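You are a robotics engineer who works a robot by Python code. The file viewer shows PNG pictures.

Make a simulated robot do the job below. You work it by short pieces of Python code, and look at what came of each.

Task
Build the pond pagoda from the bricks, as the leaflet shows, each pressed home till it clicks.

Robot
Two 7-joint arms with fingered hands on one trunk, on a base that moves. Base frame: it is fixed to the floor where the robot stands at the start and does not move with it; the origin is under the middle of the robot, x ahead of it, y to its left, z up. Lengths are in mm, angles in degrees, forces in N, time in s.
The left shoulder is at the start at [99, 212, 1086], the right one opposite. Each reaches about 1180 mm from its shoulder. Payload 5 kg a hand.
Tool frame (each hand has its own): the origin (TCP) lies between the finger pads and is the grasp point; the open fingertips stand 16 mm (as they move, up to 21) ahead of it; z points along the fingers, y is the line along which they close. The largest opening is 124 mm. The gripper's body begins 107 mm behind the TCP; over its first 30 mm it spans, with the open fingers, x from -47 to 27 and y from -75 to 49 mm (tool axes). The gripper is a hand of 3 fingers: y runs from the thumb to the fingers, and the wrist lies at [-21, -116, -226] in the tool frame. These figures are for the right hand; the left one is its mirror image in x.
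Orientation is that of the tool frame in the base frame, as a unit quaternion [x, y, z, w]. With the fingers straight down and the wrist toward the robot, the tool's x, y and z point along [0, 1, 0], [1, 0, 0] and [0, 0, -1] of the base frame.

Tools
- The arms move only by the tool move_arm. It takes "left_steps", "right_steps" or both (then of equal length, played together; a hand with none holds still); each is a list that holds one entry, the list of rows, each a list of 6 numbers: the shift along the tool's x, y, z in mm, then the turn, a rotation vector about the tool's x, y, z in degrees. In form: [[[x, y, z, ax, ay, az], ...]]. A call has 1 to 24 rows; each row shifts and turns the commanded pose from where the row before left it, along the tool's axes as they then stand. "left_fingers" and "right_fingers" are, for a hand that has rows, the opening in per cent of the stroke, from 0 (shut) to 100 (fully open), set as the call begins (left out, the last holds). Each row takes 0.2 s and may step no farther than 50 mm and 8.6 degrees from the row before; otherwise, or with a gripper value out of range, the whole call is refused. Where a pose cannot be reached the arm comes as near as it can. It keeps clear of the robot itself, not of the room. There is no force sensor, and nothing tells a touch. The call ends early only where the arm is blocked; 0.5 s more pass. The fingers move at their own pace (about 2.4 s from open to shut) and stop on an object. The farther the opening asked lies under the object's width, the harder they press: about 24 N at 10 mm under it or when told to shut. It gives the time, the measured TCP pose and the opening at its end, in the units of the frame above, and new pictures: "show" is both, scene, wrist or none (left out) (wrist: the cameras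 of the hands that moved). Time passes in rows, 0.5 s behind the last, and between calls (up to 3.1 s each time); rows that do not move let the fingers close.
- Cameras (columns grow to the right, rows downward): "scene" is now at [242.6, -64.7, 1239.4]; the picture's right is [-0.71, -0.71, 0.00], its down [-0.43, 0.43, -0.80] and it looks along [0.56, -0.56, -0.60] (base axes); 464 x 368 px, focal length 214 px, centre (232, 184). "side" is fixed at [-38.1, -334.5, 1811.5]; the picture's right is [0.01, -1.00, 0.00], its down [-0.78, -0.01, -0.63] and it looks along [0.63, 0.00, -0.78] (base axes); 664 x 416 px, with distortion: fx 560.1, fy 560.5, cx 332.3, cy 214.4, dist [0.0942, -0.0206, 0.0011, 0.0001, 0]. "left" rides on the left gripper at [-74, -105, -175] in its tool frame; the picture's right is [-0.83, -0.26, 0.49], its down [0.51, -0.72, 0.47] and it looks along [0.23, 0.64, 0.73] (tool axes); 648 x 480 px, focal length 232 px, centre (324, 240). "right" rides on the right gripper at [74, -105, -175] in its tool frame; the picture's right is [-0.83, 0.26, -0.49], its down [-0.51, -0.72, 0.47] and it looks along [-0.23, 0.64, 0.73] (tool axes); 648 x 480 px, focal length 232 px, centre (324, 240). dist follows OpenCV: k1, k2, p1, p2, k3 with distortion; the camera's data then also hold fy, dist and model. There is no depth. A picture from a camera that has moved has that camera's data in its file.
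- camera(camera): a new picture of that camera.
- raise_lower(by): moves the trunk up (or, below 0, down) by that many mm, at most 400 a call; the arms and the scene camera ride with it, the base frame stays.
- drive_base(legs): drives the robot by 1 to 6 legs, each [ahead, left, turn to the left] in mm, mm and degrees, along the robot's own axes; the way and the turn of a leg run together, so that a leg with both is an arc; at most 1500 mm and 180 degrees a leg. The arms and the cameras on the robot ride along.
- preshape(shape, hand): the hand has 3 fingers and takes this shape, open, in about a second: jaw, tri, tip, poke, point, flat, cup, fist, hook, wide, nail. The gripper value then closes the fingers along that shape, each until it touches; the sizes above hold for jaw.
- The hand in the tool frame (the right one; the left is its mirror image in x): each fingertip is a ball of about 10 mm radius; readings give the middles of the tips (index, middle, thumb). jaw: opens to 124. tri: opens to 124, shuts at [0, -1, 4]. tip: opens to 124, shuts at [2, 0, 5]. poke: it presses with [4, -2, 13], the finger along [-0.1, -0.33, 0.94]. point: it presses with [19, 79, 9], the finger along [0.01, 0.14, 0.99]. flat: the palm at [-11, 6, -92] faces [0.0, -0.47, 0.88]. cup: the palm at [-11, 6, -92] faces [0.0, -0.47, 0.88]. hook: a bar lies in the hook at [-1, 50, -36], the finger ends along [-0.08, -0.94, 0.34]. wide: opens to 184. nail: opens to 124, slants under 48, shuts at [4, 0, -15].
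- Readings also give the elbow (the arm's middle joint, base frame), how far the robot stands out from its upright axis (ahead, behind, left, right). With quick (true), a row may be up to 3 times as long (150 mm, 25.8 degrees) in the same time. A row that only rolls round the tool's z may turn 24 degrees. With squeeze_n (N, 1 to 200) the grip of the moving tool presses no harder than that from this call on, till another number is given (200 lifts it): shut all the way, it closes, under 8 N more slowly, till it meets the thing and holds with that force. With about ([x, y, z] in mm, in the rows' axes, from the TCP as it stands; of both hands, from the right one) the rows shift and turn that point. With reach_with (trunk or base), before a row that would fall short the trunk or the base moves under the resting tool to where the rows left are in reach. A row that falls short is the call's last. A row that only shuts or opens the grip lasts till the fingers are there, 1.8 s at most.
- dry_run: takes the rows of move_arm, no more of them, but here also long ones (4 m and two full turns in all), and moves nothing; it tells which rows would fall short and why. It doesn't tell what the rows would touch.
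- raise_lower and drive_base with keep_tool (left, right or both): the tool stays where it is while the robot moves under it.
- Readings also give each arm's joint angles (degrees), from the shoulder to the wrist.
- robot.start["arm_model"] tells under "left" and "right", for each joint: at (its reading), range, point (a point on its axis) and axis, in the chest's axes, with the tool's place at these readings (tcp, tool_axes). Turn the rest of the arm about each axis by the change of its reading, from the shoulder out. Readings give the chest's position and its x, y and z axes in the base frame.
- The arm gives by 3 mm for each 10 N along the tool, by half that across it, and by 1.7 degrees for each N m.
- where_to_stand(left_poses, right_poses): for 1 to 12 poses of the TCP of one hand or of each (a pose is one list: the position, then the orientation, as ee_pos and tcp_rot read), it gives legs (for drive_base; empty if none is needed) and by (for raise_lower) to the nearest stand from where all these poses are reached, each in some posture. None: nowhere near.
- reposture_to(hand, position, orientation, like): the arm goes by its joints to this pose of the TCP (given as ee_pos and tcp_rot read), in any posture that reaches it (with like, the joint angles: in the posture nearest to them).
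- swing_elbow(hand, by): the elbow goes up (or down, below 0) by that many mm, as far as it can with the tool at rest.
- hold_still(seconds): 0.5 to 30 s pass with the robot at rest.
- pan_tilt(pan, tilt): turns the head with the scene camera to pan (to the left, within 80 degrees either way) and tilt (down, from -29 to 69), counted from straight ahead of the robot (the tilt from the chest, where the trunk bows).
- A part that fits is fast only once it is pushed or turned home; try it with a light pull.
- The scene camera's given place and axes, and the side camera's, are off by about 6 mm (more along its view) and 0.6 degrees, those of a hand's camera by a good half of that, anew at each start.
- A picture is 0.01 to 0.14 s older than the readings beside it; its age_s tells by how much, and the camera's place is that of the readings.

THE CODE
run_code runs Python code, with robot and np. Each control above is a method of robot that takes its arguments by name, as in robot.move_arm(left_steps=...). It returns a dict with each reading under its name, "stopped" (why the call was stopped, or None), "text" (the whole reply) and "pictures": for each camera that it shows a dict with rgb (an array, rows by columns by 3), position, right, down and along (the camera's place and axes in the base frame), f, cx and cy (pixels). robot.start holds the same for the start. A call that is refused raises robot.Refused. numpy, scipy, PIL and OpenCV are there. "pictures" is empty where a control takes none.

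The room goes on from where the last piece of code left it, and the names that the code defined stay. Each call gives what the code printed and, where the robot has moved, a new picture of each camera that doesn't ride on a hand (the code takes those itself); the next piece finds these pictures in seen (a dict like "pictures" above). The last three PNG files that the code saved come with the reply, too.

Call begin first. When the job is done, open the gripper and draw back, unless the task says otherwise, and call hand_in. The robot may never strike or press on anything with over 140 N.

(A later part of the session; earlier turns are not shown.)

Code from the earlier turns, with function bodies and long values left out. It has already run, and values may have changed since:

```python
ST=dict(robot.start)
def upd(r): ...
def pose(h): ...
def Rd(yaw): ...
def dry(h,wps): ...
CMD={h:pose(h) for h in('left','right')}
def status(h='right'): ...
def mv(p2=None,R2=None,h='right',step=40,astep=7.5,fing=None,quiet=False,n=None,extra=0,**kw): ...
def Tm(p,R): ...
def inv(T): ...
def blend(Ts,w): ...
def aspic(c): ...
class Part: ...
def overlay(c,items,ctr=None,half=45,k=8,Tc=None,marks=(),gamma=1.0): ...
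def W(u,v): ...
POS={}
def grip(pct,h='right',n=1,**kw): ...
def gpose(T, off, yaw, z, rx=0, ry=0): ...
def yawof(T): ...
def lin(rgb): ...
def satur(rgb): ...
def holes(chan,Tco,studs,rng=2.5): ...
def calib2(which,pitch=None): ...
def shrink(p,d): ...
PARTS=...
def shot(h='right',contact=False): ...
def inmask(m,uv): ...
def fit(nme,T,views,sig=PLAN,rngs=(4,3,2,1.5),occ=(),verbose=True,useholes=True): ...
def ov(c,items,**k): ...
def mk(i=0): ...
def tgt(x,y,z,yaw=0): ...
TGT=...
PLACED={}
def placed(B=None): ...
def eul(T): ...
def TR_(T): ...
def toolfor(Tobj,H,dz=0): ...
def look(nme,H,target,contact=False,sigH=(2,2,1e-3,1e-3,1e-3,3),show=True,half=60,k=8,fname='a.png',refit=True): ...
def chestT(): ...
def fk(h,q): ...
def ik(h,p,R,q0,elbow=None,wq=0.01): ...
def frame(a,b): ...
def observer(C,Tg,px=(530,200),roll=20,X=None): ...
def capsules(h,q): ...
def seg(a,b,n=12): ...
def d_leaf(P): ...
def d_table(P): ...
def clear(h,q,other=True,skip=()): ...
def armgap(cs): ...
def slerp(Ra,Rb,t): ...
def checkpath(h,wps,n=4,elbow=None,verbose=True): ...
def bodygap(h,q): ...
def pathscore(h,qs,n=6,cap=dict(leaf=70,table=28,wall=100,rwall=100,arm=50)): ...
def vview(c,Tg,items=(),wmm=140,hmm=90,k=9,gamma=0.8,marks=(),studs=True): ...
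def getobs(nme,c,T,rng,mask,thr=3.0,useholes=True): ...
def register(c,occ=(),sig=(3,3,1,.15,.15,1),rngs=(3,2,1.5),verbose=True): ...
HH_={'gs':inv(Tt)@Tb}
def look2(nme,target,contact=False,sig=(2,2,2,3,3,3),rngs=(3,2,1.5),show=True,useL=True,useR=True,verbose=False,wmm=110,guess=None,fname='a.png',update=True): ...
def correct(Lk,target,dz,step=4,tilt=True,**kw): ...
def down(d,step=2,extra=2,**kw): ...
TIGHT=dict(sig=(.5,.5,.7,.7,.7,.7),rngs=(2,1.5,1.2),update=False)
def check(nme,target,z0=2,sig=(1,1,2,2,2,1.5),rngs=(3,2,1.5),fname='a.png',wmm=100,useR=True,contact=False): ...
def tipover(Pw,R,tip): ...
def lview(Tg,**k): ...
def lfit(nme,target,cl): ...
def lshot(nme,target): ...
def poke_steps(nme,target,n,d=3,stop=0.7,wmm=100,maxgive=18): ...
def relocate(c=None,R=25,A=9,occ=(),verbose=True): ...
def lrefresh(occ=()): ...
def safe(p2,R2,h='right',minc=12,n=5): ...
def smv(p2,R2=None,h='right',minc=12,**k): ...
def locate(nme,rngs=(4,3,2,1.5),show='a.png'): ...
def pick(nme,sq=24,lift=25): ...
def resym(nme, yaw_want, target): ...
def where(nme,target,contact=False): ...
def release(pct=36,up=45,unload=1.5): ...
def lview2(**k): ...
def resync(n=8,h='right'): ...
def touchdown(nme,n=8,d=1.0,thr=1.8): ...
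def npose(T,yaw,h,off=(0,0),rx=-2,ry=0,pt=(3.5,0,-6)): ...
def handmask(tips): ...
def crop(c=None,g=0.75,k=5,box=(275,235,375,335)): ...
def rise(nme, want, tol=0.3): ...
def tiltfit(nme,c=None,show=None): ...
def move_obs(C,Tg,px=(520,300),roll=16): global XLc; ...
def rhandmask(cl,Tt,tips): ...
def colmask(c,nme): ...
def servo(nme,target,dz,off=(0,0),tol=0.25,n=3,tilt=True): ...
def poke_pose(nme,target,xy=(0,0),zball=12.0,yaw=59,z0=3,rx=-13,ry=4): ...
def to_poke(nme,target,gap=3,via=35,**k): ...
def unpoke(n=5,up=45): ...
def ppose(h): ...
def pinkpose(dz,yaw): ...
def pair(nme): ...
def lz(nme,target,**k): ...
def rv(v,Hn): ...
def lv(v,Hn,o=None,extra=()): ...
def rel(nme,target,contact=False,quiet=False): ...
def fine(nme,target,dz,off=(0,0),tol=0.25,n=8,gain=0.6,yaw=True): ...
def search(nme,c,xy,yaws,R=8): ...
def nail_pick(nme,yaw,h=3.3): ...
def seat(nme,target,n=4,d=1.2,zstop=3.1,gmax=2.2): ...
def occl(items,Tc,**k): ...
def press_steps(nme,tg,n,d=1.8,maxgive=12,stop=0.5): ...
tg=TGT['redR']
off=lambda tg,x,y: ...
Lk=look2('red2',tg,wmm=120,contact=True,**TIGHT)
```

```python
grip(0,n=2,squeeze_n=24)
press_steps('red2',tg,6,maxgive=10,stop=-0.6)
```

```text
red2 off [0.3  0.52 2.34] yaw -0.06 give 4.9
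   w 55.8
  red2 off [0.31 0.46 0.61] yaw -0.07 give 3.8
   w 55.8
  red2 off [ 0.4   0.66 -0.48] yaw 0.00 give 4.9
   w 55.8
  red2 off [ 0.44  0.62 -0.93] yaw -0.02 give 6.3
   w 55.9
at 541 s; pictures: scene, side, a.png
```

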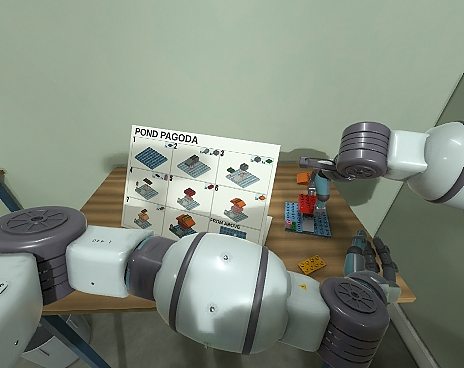

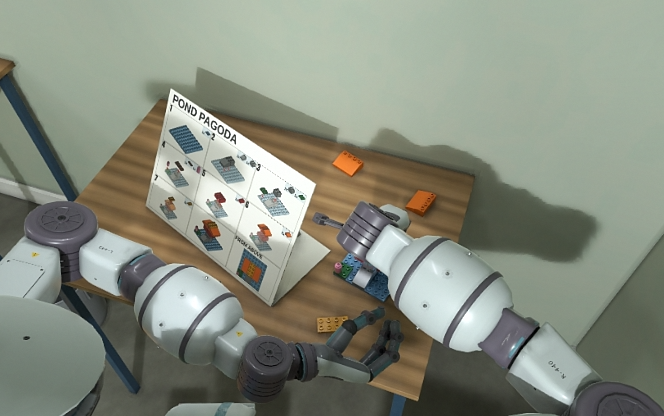

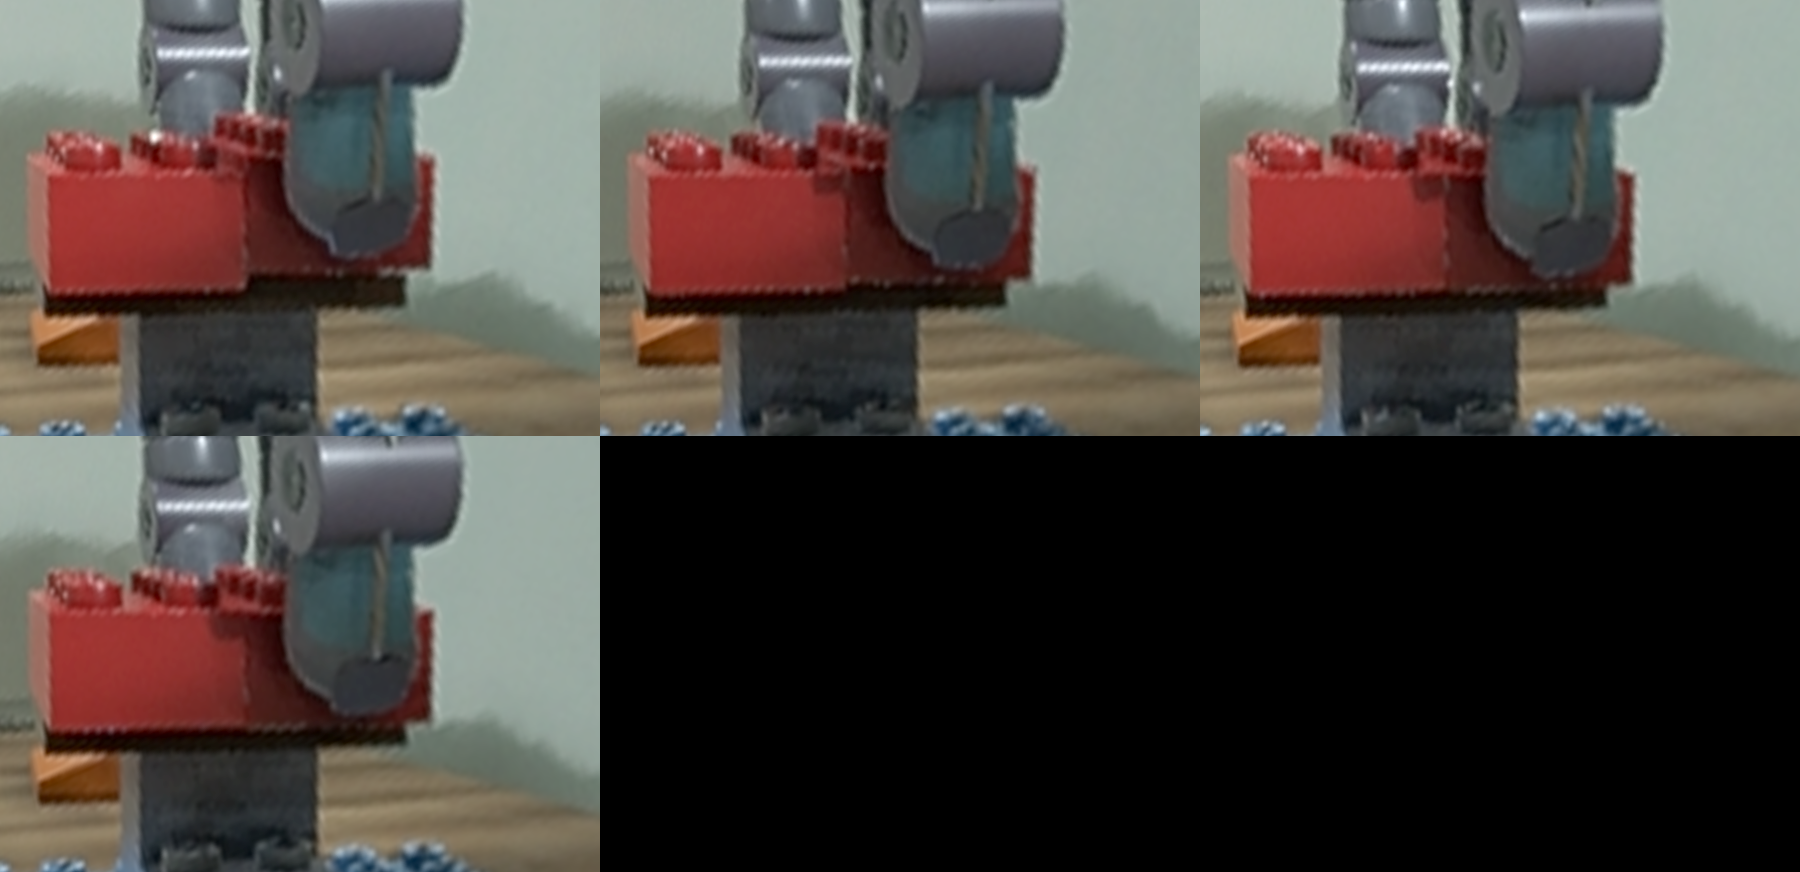

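```python
press_steps('red2',tg,2,d=1.6,maxgive=10,stop=-9)
g=pose('right')[0][2]-CMD['right'][0][2];down(-(g-1.2),step=1.5);grip(63,n=2);mv(CMD['right'][0]+[0,0,14],step=4,quiet=True);smv(CMD['right'][0]+[-5,-15,22],step=10)
smv([655,-450,885],Rd(20),step=15,extra=1)
occ=[('red2',POS['base']@tg)]
relocate(occ=occ);lrefresh(occ);Lk=check('red2',tg,z0=0.3,wmm=130)
```

```text
red2 off [ 0.39  0.66 -0.97] yaw -0.05 give 8.1
   w 55.9
  red2 off [ 0.38  0.69 -1.07] yaw -0.07 give 9.6
   w 56.1
right [ 632.2 -444.8  865.3] elbow [178.6, -683.9, 1069.7] err [ 0.35  0.03 -0.6 ] {'leaf': (65, 'cam'), 'arm': (75, 'thumb')}
right [ 656.5 -451.1  884.5] elbow [150.2, -689.9, 1078.1] err [ 1.5 -1.1 -0.5] {}
  fit base edges 66 holes 13 med 0.07 dx [ 3.85  0.25 -0.52  0.01  0.03 -3.22] -> [ 644.18 -415.09  760.28] [  0.01   0.03 -32.72]
base moved [-1.11 -0.81  0.  ] -0.22 now [ 644.18 -415.09  760.8 ] -32.72
  fit base edges 65 holes 5 med 0.16 dx [0.32 0.61 0.12 0.05 0.03 0.03] -> [ 644.78 -414.75  760.92] [  0.05   0.03 -32.69]
red2 rel [ 0.04 -0.08  1.26] [ 1.1  -2.05 -0.3 ] | inhand [ 27.23 -11.61  72.15] | n [154, 135] med 0.31 | base [ 0.02 -0.01 -0.47] -0.02 | tool-cmd [ 0.55 -0.23  0.47] w 78.0
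at 551 s; pictures: scene, side, a.png
```

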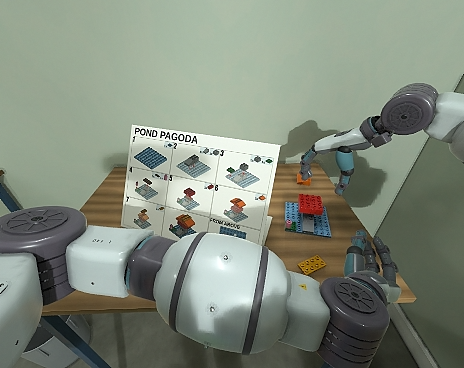

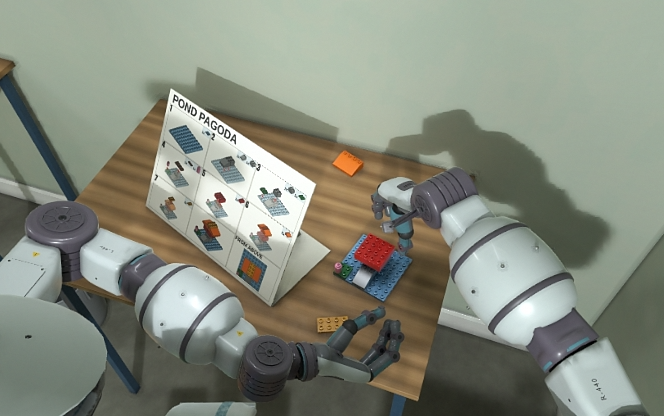

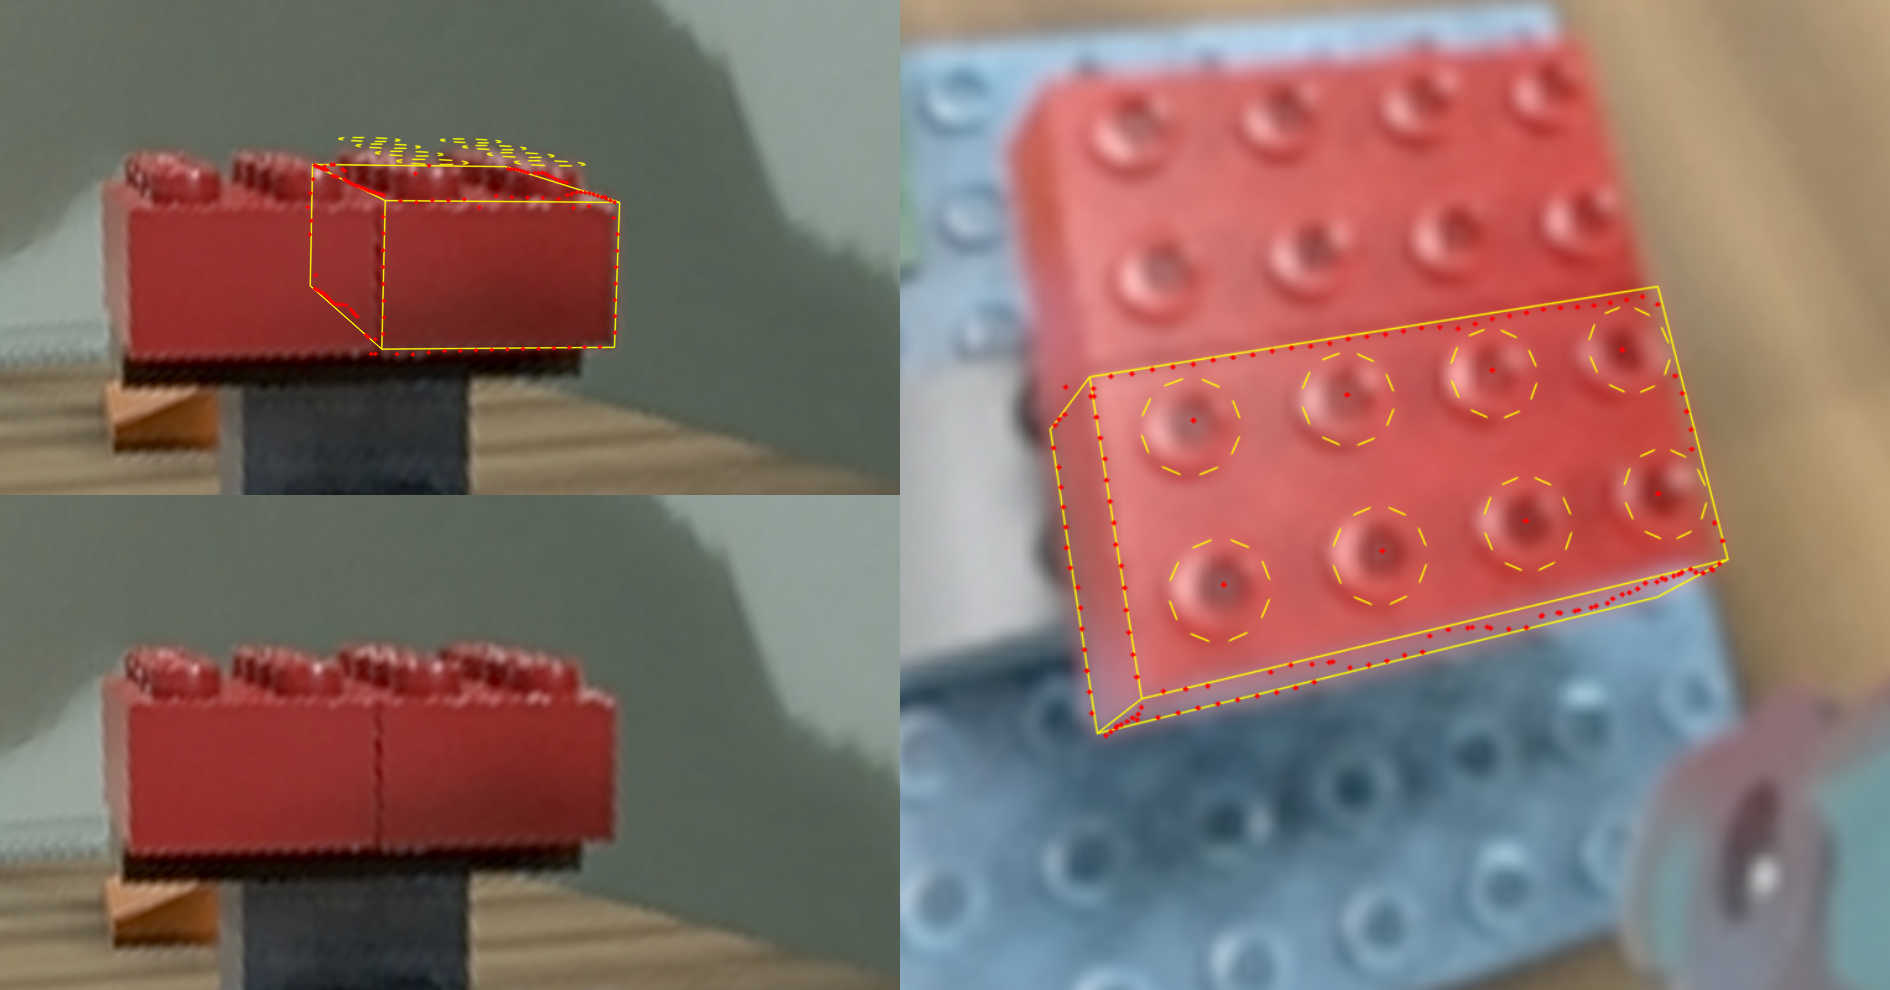

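```python
PLACED['red2']=TGT['redR']
print(PARTS['s34'].V)
def hp(T,yr,z=17.8,ry=0,rx=0): return gpose(T,(8,0),yr,z,rx,ry)
B=POS['base']
print('or2 pick');checkpath('right',[(hp(POS['or2'],90,90)),hp(POS['or2'],90)],n=3)
print('orL');checkpath('right',[hp(B@TGT['orL'],90,45),hp(B@TGT['orL'],90)],n=3)
print('or1 pick');checkpath('right',[((800,-420,880),Rd(40)),hp(POS['or1'],90,90),hp(POS['or1'],90)],n=3)
print('orR 148');checkpath('right',[((700,-460,900),Rd(50)),((680,-460,900),Rd(100)),hp(B@TGT['orR'],90,45),hp(B@TGT['orR'],90)],n=3)
print(dry('right',[((700,-460,900),Rd(50)),((680,-460,900),Rd(100)),hp(B@TGT['orR'],90,45),hp(B@TGT['orR'],90)])[:700])
```

```text
[[-23.6 -31.6   0. ]
 [ 23.6 -31.6   0. ]
 [ 23.6 -31.6  19.2]
 [  7.9 -31.6  19.2]
 [-23.6 -31.6   6.5]
 [-23.6  31.6   0. ]
 [ 23.6  31.6   0. ]
 [ 23.6  31.6  19.2]
 [  7.9  31.6  19.2]
 [-23.6  31.6   6.5]]
or2 pick
[ 824.46 -543.57  850.8 ] [110.  69. -69.  94.  53. -76.  61.] [ 301. -645. 1037.] {'leaf': (153, 'fore'), 'table': (138, 'palm'), 'wall': (65, 'fing'), 'rwall': (227, 'upper'), 'arm': (133, 'upper')}
[ 824.46 -543.57  778.6 ] [105.  68. -72.  93.  49. -70.  64.] [ 299. -644. 1017.] {'leaf': (145, 'fore'), 'table': (66, 'palm'), 'wall': (65, 'fing'), 'rwall': (228, 'upper'), 'arm': (100, 'bulge')}
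worst {'leaf': (99, 'cam'), 'table': (66, 'palm'), 'wall': (65, 'fing'), 'rwall': (156, 'upper'), 'arm': (100, 'bulge')}
orL
[ 652.83 -401.63  876.2 ] [109.  77. -68. 128.  53. -91.  81.] [ 235. -671. 1054.] {'leaf': (48, 'cam'), 'table': (164, 'palm'), 'wall': (273, 'fing'), 'rwall': (181, 'upper'), 'arm': (98, 'thumb')}
[ 652.83 -401.63  849.  ] [107.  77. -69. 128.  51. -89.  82.] [ 233. -672. 1049.] {'leaf': (34, 'cam'), 'table': (137, 'palm'), 'wall': (273, 'fing'), 'rwall': (180, 'upper'), 'arm': (84, 'bulge')}
worst {'leaf': (34, 'cam'), 'table': (137, 'palm'), 'wall': (263, 'fing'), 'rwall': (141, 'upper'), 'arm': (84, 'bulge')}
or1 pick
[ 800. -420.  880.] [110.  68. -66.  92.  96. -64. -20.] [ 307. -642. 1039.] {'leaf': (118, 'cam'), 'table': (168, 'palm'), 'wall': (146, 'palm'), 'rwall': (232, 'upper'), 'arm': (132, 'upper')}
[ 958.5  -368.74  850.8 ] [115.  44. -67.  58.  98. -69. -41.] [ 462. -521. 1023.] {'leaf': (108, 'bulge'), 'table': (138, 'palm'), 'wall': (14, 'palm'), 'rwall': (397, 'upper'), 'arm': (70, 'upper')}
[ 958.5  -368.74  778.6 ] [110.  43. -67.  57.  98. -65. -44.] [ 459. -517.  992.] {'leaf': (104, 'bulge'), 'table': (66, 'palm'), 'wall': (14, 'palm'), 'rwall': (400, 'upper'), 'arm': (56, 'upper')}
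worst {'leaf': (104, 'bulge'), 'table': (66, 'palm'), 'wall': (14, 'palm'), 'rwall': (162, 'upper'), 'arm': (56, 'upper')}
orR 148
[ 700. -460.  900.] [109.  79. -65. 100. 108. -67. -33.] [ 219. -676. 1062.] {'leaf': (121, 'palm'), 'table': (188, 'palm'), 'wall': (229, 'palm'), 'rwall': (171, 'upper'), 'arm': (151, 'upper')}
[ 680. -460.  900.] [110.  70. -63.  87. 121. -96. -79.] [ 293. -649. 1043.] {'leaf': (101, 'fing'), 'table': (188, 'palm'), 'wall': (166, 'fore'), 'rwall': (221, 'upper'), 'arm': (136, 'upper')}
[ 635.53 -428.55  876.2 ] [ 117.   65.  -75.   91.  120. -114. -112.] [ 333. -630. 1053.] {'leaf': (87, 'palm'), 'table': (164, 'palm'), 'wall': (175, 'fore'), 'rwall': (252, 'upper'), 'arm': (74, 'fing')}
[ 635.53 -428.55  849.  ] [ 115.   65.  -75.   91.  119. -112. -114.] [ 331. -631. 1045.] {'leaf': (95, 'palm'), 'table': (137, 'palm'), 'wall': (175, 'fore'), 'rwall': (251, 'upper'), 'arm': (70, 'fing')}
worst {'leaf': (87, 'palm'), 'table': (137, 'palm'), 'wall': (161, 'fore'), 'rwall': (145, 'upper'), 'arm': (70, 'fing')}
every row is in reach
right fingertips at the last pose, as now bent (base frame): [[587.0, -412.0, 845.0], [599.0, -391.0, 845.0], [676.0, -455.0, 845.0]]
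at 551 s; pictures: scene, side
```

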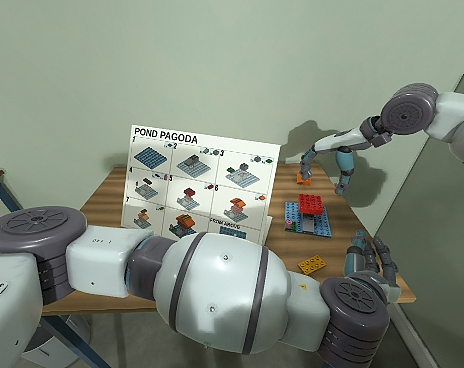

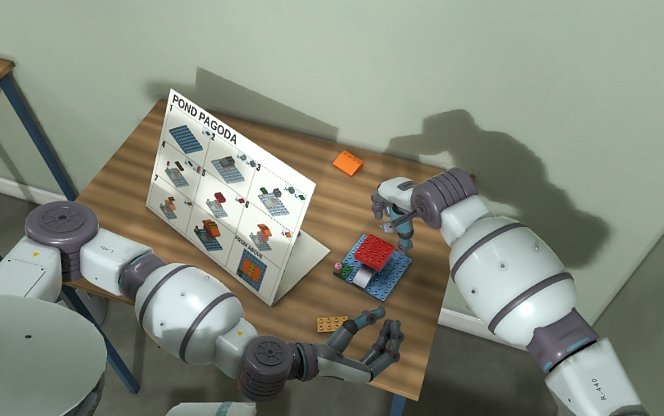

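```python
p,R=gpose(POS['or2'],(8.3,0),90,18)
smv((740,-520,890),Rd(-10),step=25);smv(p+[-10,5,70],R,step=20,extra=1)
c=locate('or2',show=None)
p,R=gpose(POS['or2'],(8.3,0),90,18)
smv(p+[0,0,30],R,step=12,extra=1);c=locate('or2');status()
```

```text
right [ 740.9 -521.4  888.8] elbow [211.1, -676.9, 1071.7] err [ 0.9 -1.4 -1.2] {}
right [ 814.6 -538.4  850.1] elbow [291.6, -646.6, 1035.1] err [0.31 0.42 1.3 ] {'wall': (77, 'fing')}
  fit or2 edges 157 holes 4 med 0.18 dx [ 0.12  0.45 -0.    0.   -0.   -0.27] -> [ 829.23 -537.28  760.8 ] [   0.     0.  -124.2]
  in tool [ 9.38 11.44 88.25]
right [ 824.4 -544.9  809.5] elbow [299.1, -642.3, 1028.0] err [-0.16 -0.75  0.7 ] {'wall': (65, 'fing')}
  fit or2 edges 133 holes 3 med 0.21 dx [-0.98 -1.01 -0.    0.   -0.    0.16] -> [ 828.95 -535.9   760.8 ] [   0.      0.   -124.04]
  in tool [ 9.54 -1.29 48.43]
t555 right [ 824.4 -544.9  809.5] err [-0.16 -0.75  0.7 ] [-0.15  0.05  0.15] w 78.0 q [106.1, 68.3, -70.1, 93.6, 50.5, -72.9, 62.6] elbow [ 299.1 -642.3 1028. ] wall 300
at 555 s; pictures: scene, side, a.png
```

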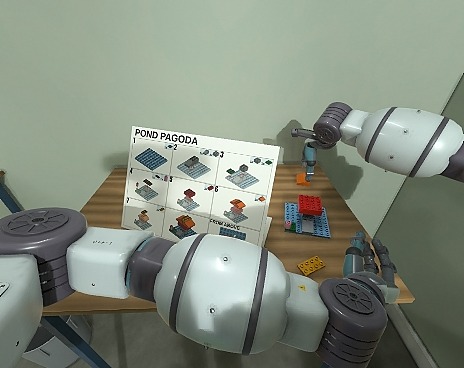

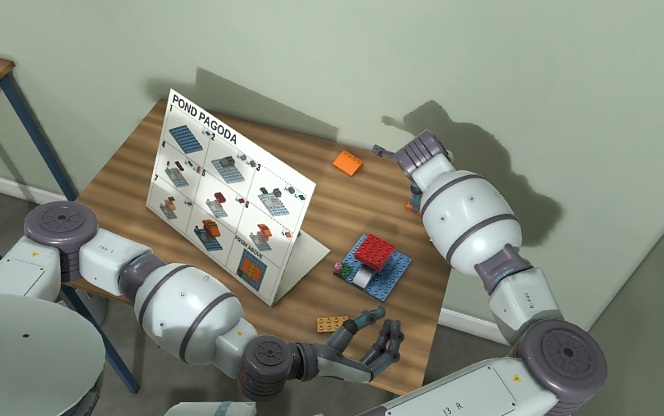

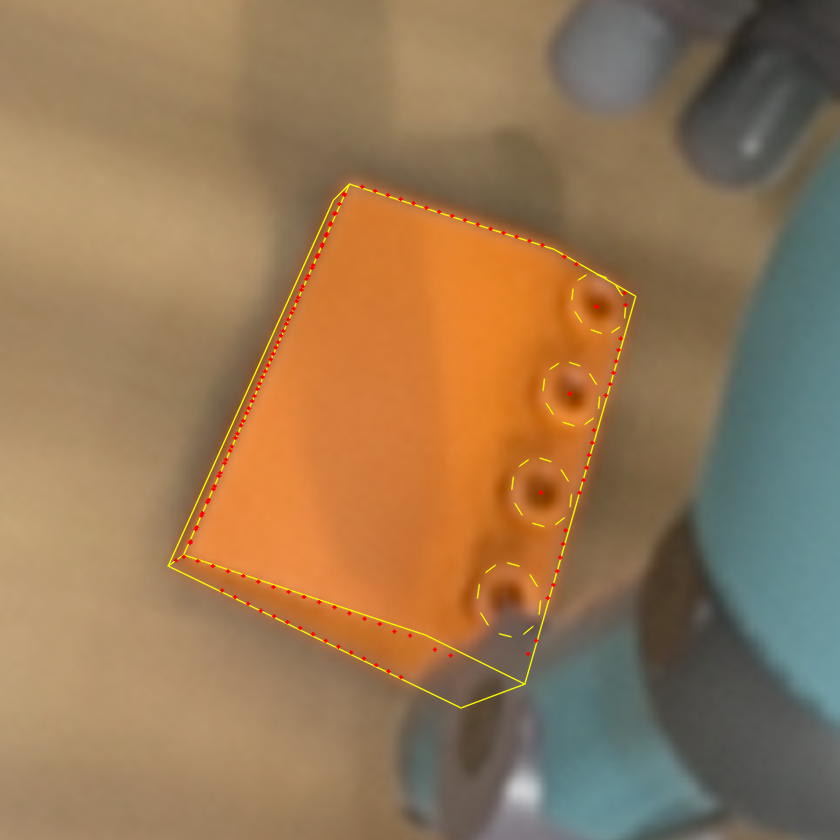

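```python
def settle(nme,want,n=3,tol=0.5):
    # trim the hand until the part's origin lies at `want` (tool x,y)
    for i in range(n):
        c=locate(nme,rngs=(3,2,1.5),show=None);H=inv(Tm(*c['best']))@POS[nme];d=H[:2,3]-np.array(want)
        if abs(d[0])<tol and abs(d[1])<2*tol: break
        p,R=CMD['right'];v=R@[d[0]*0.8,d[1]*0.8,0];v[2]=0;mv(p+v,step=2,extra=2,quiet=True)
p,R=gpose(POS['or2'],(8.3,0),90,17.8)
smv(p,R,step=8,extra=2);settle('or2',(8.2,-0.5));status()
pick('or2',sq=22)
```

```text
right [ 825.  -543.2  778.5] elbow [298.7, -643.3, 1018.1] err [ 0.7  -0.42 -0.1 ] {'table': (67, 'palm'), 'wall': (66, 'fing')}
  fit or2 edges 121 holes 2 med 0.20 dx [-0.07 -0.16 -0.    0.    0.   -0.31] -> [ 828.85 -535.75  760.8 ] [   0.      0.   -124.35]
  in tool [ 8.2  -0.62 17.93]
t556 right [ 825.  -543.2  778.5] err [ 0.7  -0.42 -0.1 ] [-0.15  0.05 -0.01] w 78.0 q [103.6, 67.9, -70.4, 93.1, 48.8, -70.7, 64.1] elbow [ 298.7 -643.3 1018.1] wall 299
w 55.9 [[12.1, 36.6, 5.1], [-13.6, 37.2, 5.4], [-0.5, -41.6, 3.5]]
  fit or2 edges 100 holes 2 med 0.31 dx [ 0.65 -1.   -0.    0.    0.   -0.33] -> [ 827.72 -535.77  760.71] [   0.02    0.03 -124.68]
  fit or2 edges 100 holes 2 med 0.37 dx [ 0.07 -0.21 -0.    0.   -0.    0.36] -> [ 826.8  -536.47  786.25] [   0.03    0.04 -124.37]
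H [ 7.56 -1.62 17.93] [ 7.49 -1.83 17.93] w 55.2
at 559 s; pictures: scene, side, p.png
```

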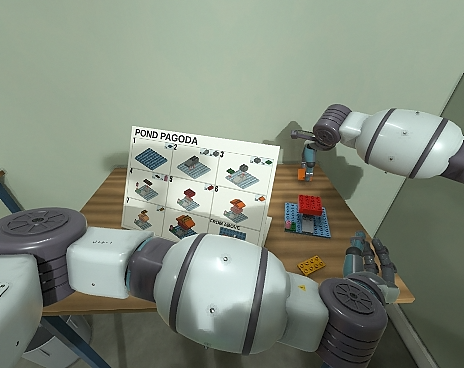

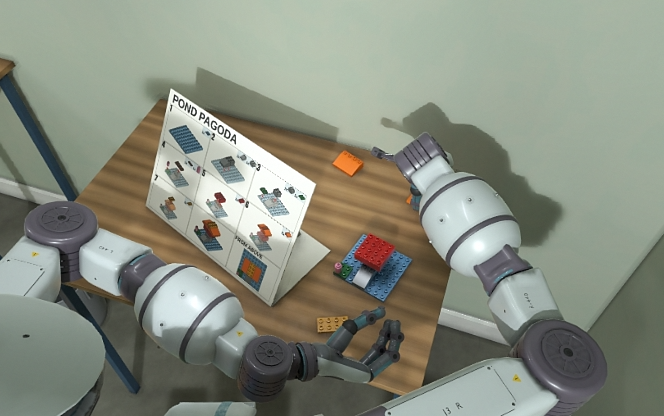

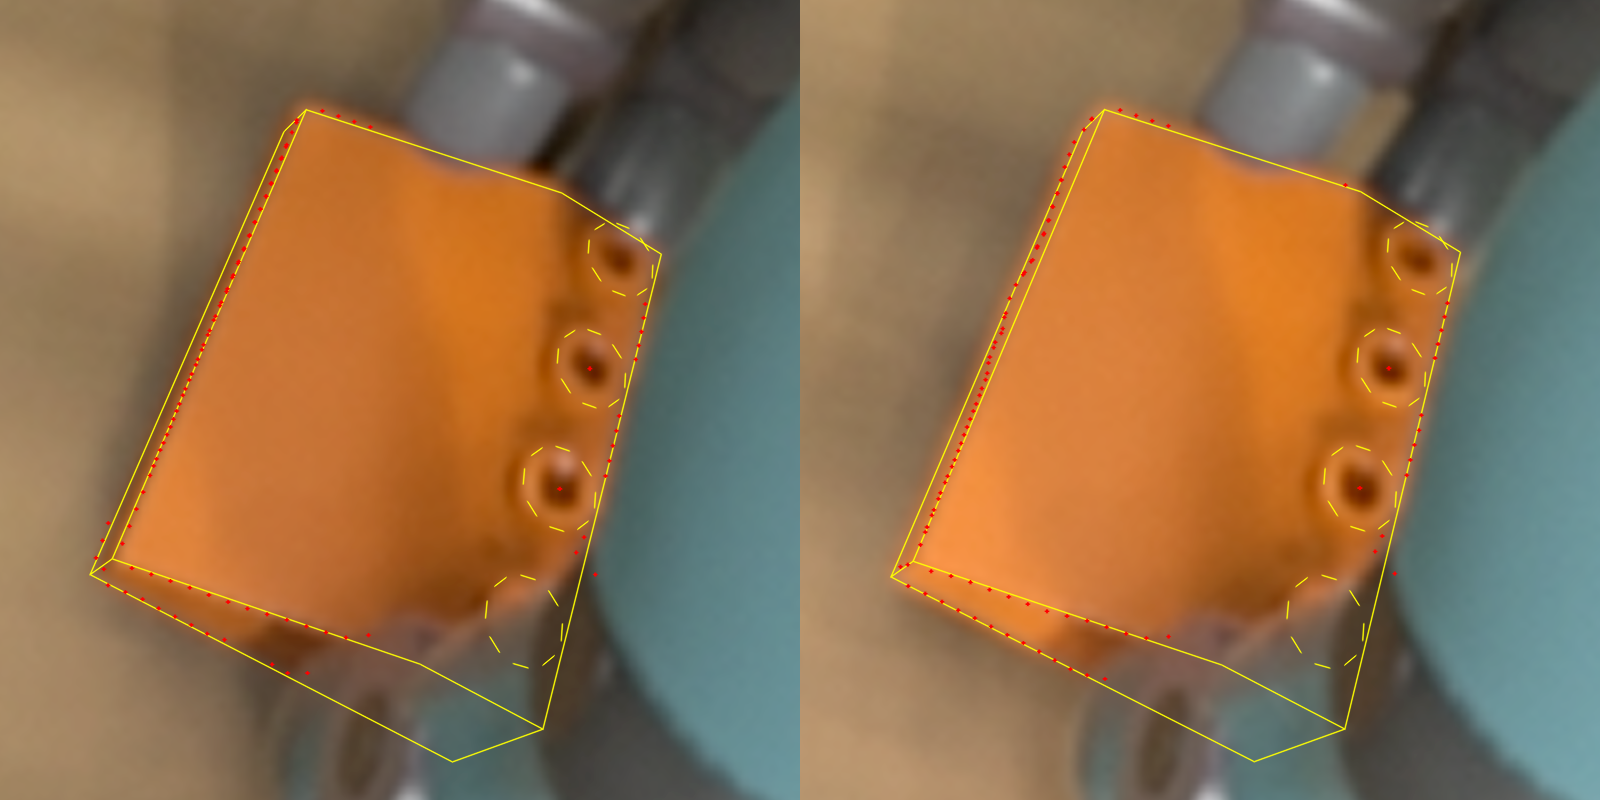

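```python
smv(CMD['right'][0]+[-10,5,75],step=15)
upd(robot.swing_elbow(hand='right',by=50));status()
tg=TGT['orL']
smv(*toolfor(POS['base']@off(tg,20,-20),HH_['or2'],32),step=22)
smv(*toolfor(POS['base']@tg,HH_['or2'],15),step=8,extra=2)
Lk=look2('or2',tg,wmm=130)
```

```text
right [ 815. -538.  880.] elbow [298.3, -648.0, 1044.3] err [ 0.7  -0.22  1.4 ] {'wall': (78, 'fing')}
t562 right [ 813.4 -538.7  878.7] err [-0.9  -0.92  0.1 ] [-0.1  -0.05 -0.01] w 55.6 q [127.3, 70.3, -89.8, 96.1, 57.6, -73.6, 64.4] elbow [ 293.6 -648.9 1087.6] wall 292
right [ 661. -432.  881.] elbow [217.4, -679.0, 1091.3] err [ 0.3  -2.18 -0.13] {'leaf': (44, 'cam')}
right [ 655.7 -403.6  864.7] elbow [235.3, -672.3, 1087.5] err [ 1.02 -1.42  0.57] {'leaf': (40, 'cam')}
or2 rel [-0.16  0.47 15.22] [0.45 0.28 0.56] | inhand [ 7.92 -2.   17.44] | n [100, 93] med 0.16 | base [0.14 0.01 0.47] -0.14 | tool-cmd [ 0.42 -0.58 -0.26] w 55.0
at 566 s; pictures: scene, side, a.png
```

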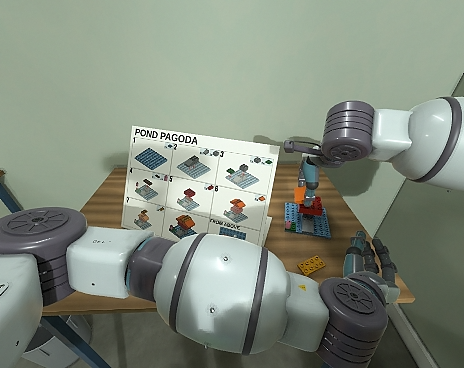

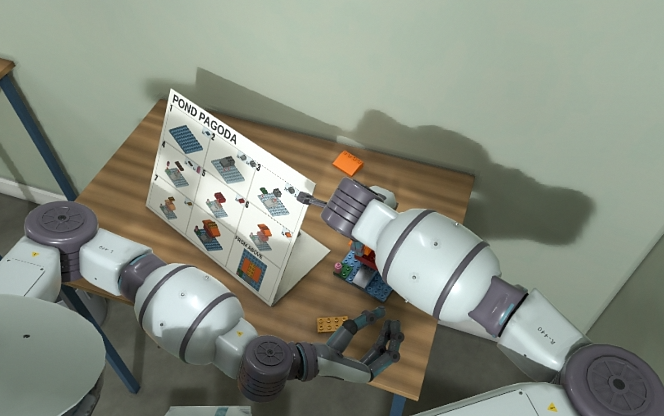

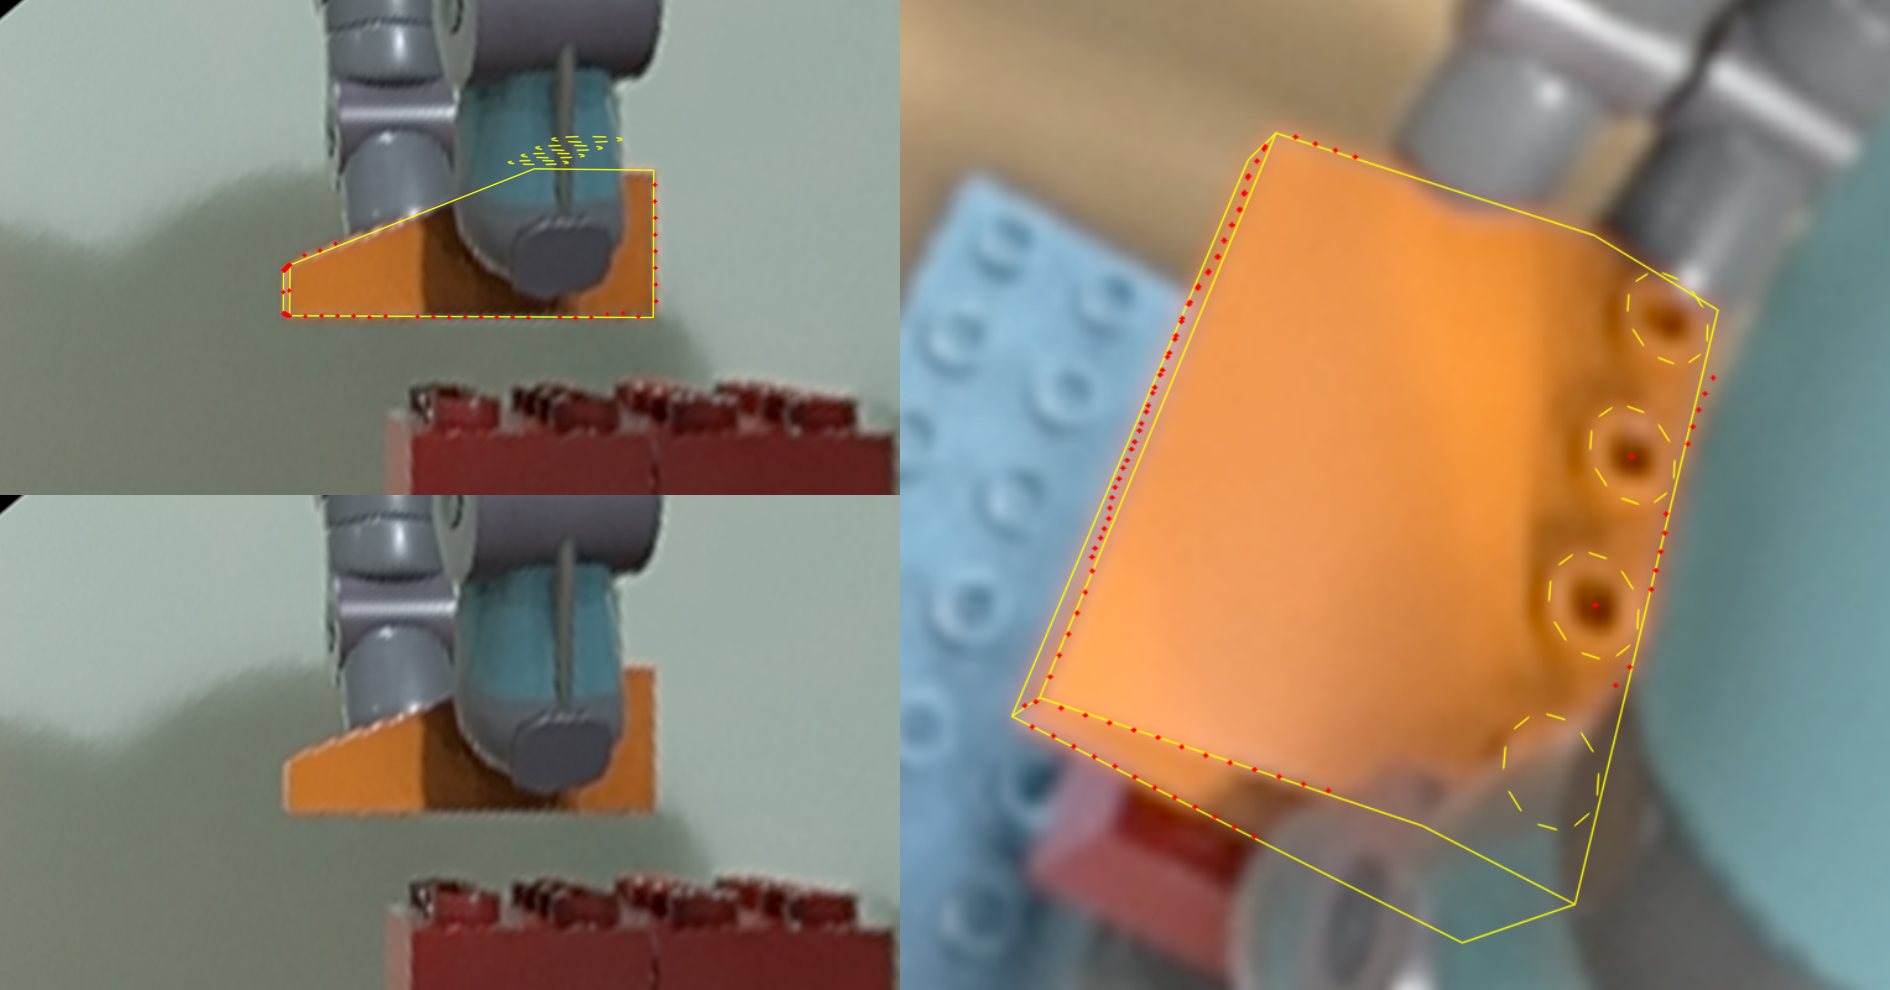

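```python
correct(Lk,tg,7.5,step=3,tilt=False)
fine('or2',tg,6.3,n=4,tol=0.3)
seat('or2',tg,n=5)
Lk=look2('or2',tg,wmm=130,contact=True,**TIGHT)
```

```text
or2 off [-0.05 -0.37  7.56] yaw 0.05 give -0.1
  or2 off [-0.02 -0.28  6.49] yaw 0.05 give -0.7
  or2 off [ 0.05 -0.42  5.21] yaw 0.16 give -1.5
  or2 off [-0.05 -0.47  4.18] yaw 0.13 give -0.3
  or2 off [-0.3   0.12  3.87] yaw -0.09 give 0.4
  or2 off [-0.23  0.23  3.5 ] yaw -0.13 give 1.5
or2 rel [ 0.04 -0.1   3.63] [ 0.64  0.21 -0.09] | inhand [ 7.65 -1.88 17.31] | n [86, 98] med 0.14 | base [1.05 0.14 0.16] 0.09 | tool-cmd [ 0.15 -0.44  1.29] w 55.0
at 571 s; pictures: scene, side, a.png
```

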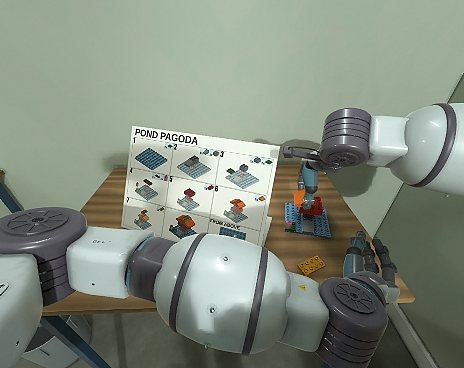

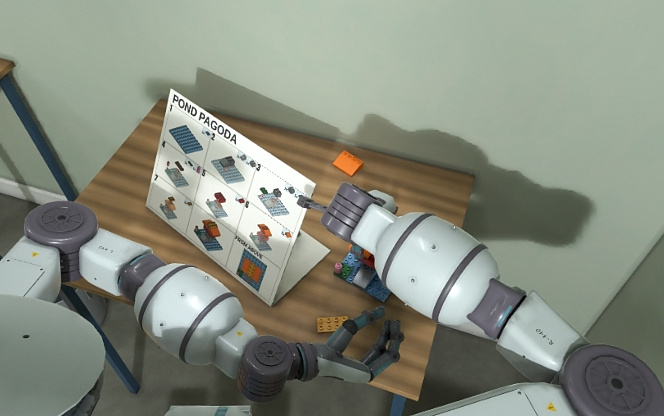

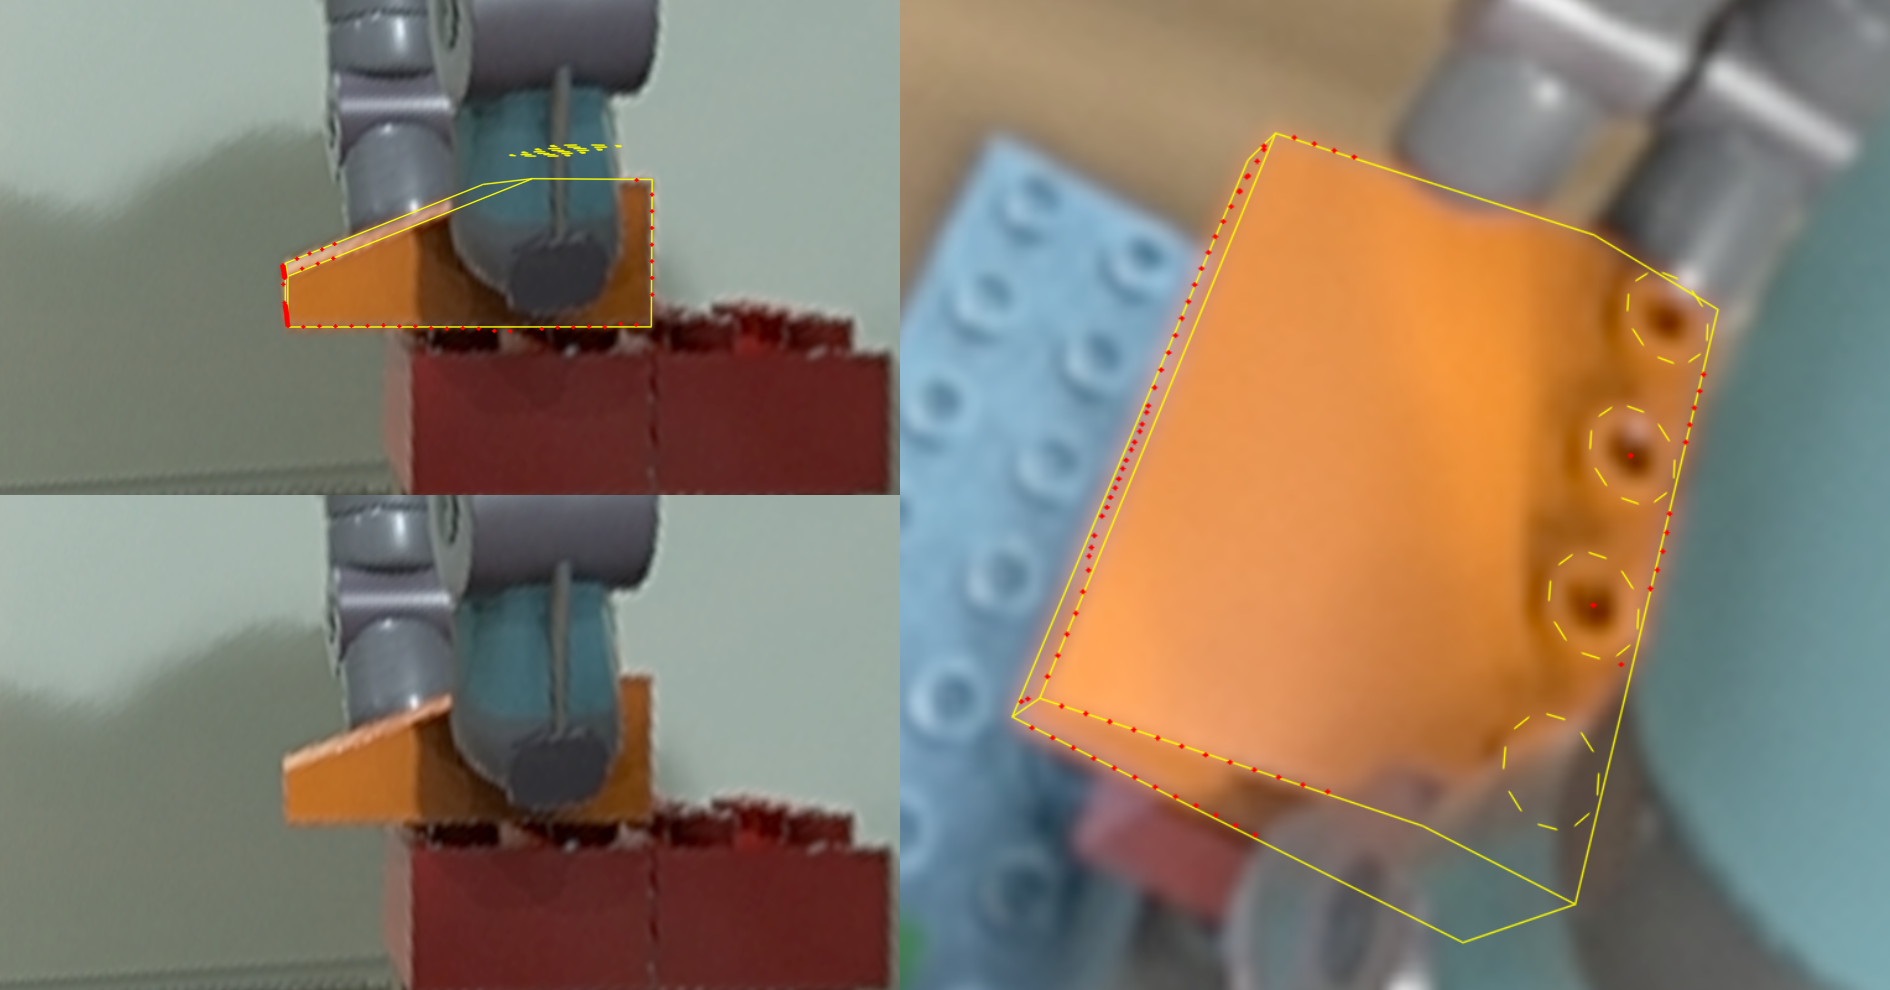

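```python
grip(0,n=1,squeeze_n=30)
press_steps('or2',tg,8,d=1.8,maxgive=13,stop=-0.4)
```

```text
or2 off [-0.34  0.27  3.4 ] yaw -0.16 give 3.1
   w 54.9
  or2 off [-0.26  0.43  2.82] yaw -0.18 give 4.1
   w 55.4
  or2 off [-0.37  0.7   2.35] yaw -0.18 give 5.4
   w 55.3
  or2 off [-0.32  0.77  2.23] yaw -0.18 give 6.9
   w 55.3
  or2 off [-0.22  0.61  1.83] yaw -0.16 give 8.3
   w 55.3
  or2 off [-0.24  0.77 -0.18] yaw -0.13 give 7.6
   w 55.3
  or2 off [-0.25  1.22 -0.92] yaw -0.15 give 10.1
   w 55.3
at 577 s; pictures: scene, side, a.png
```

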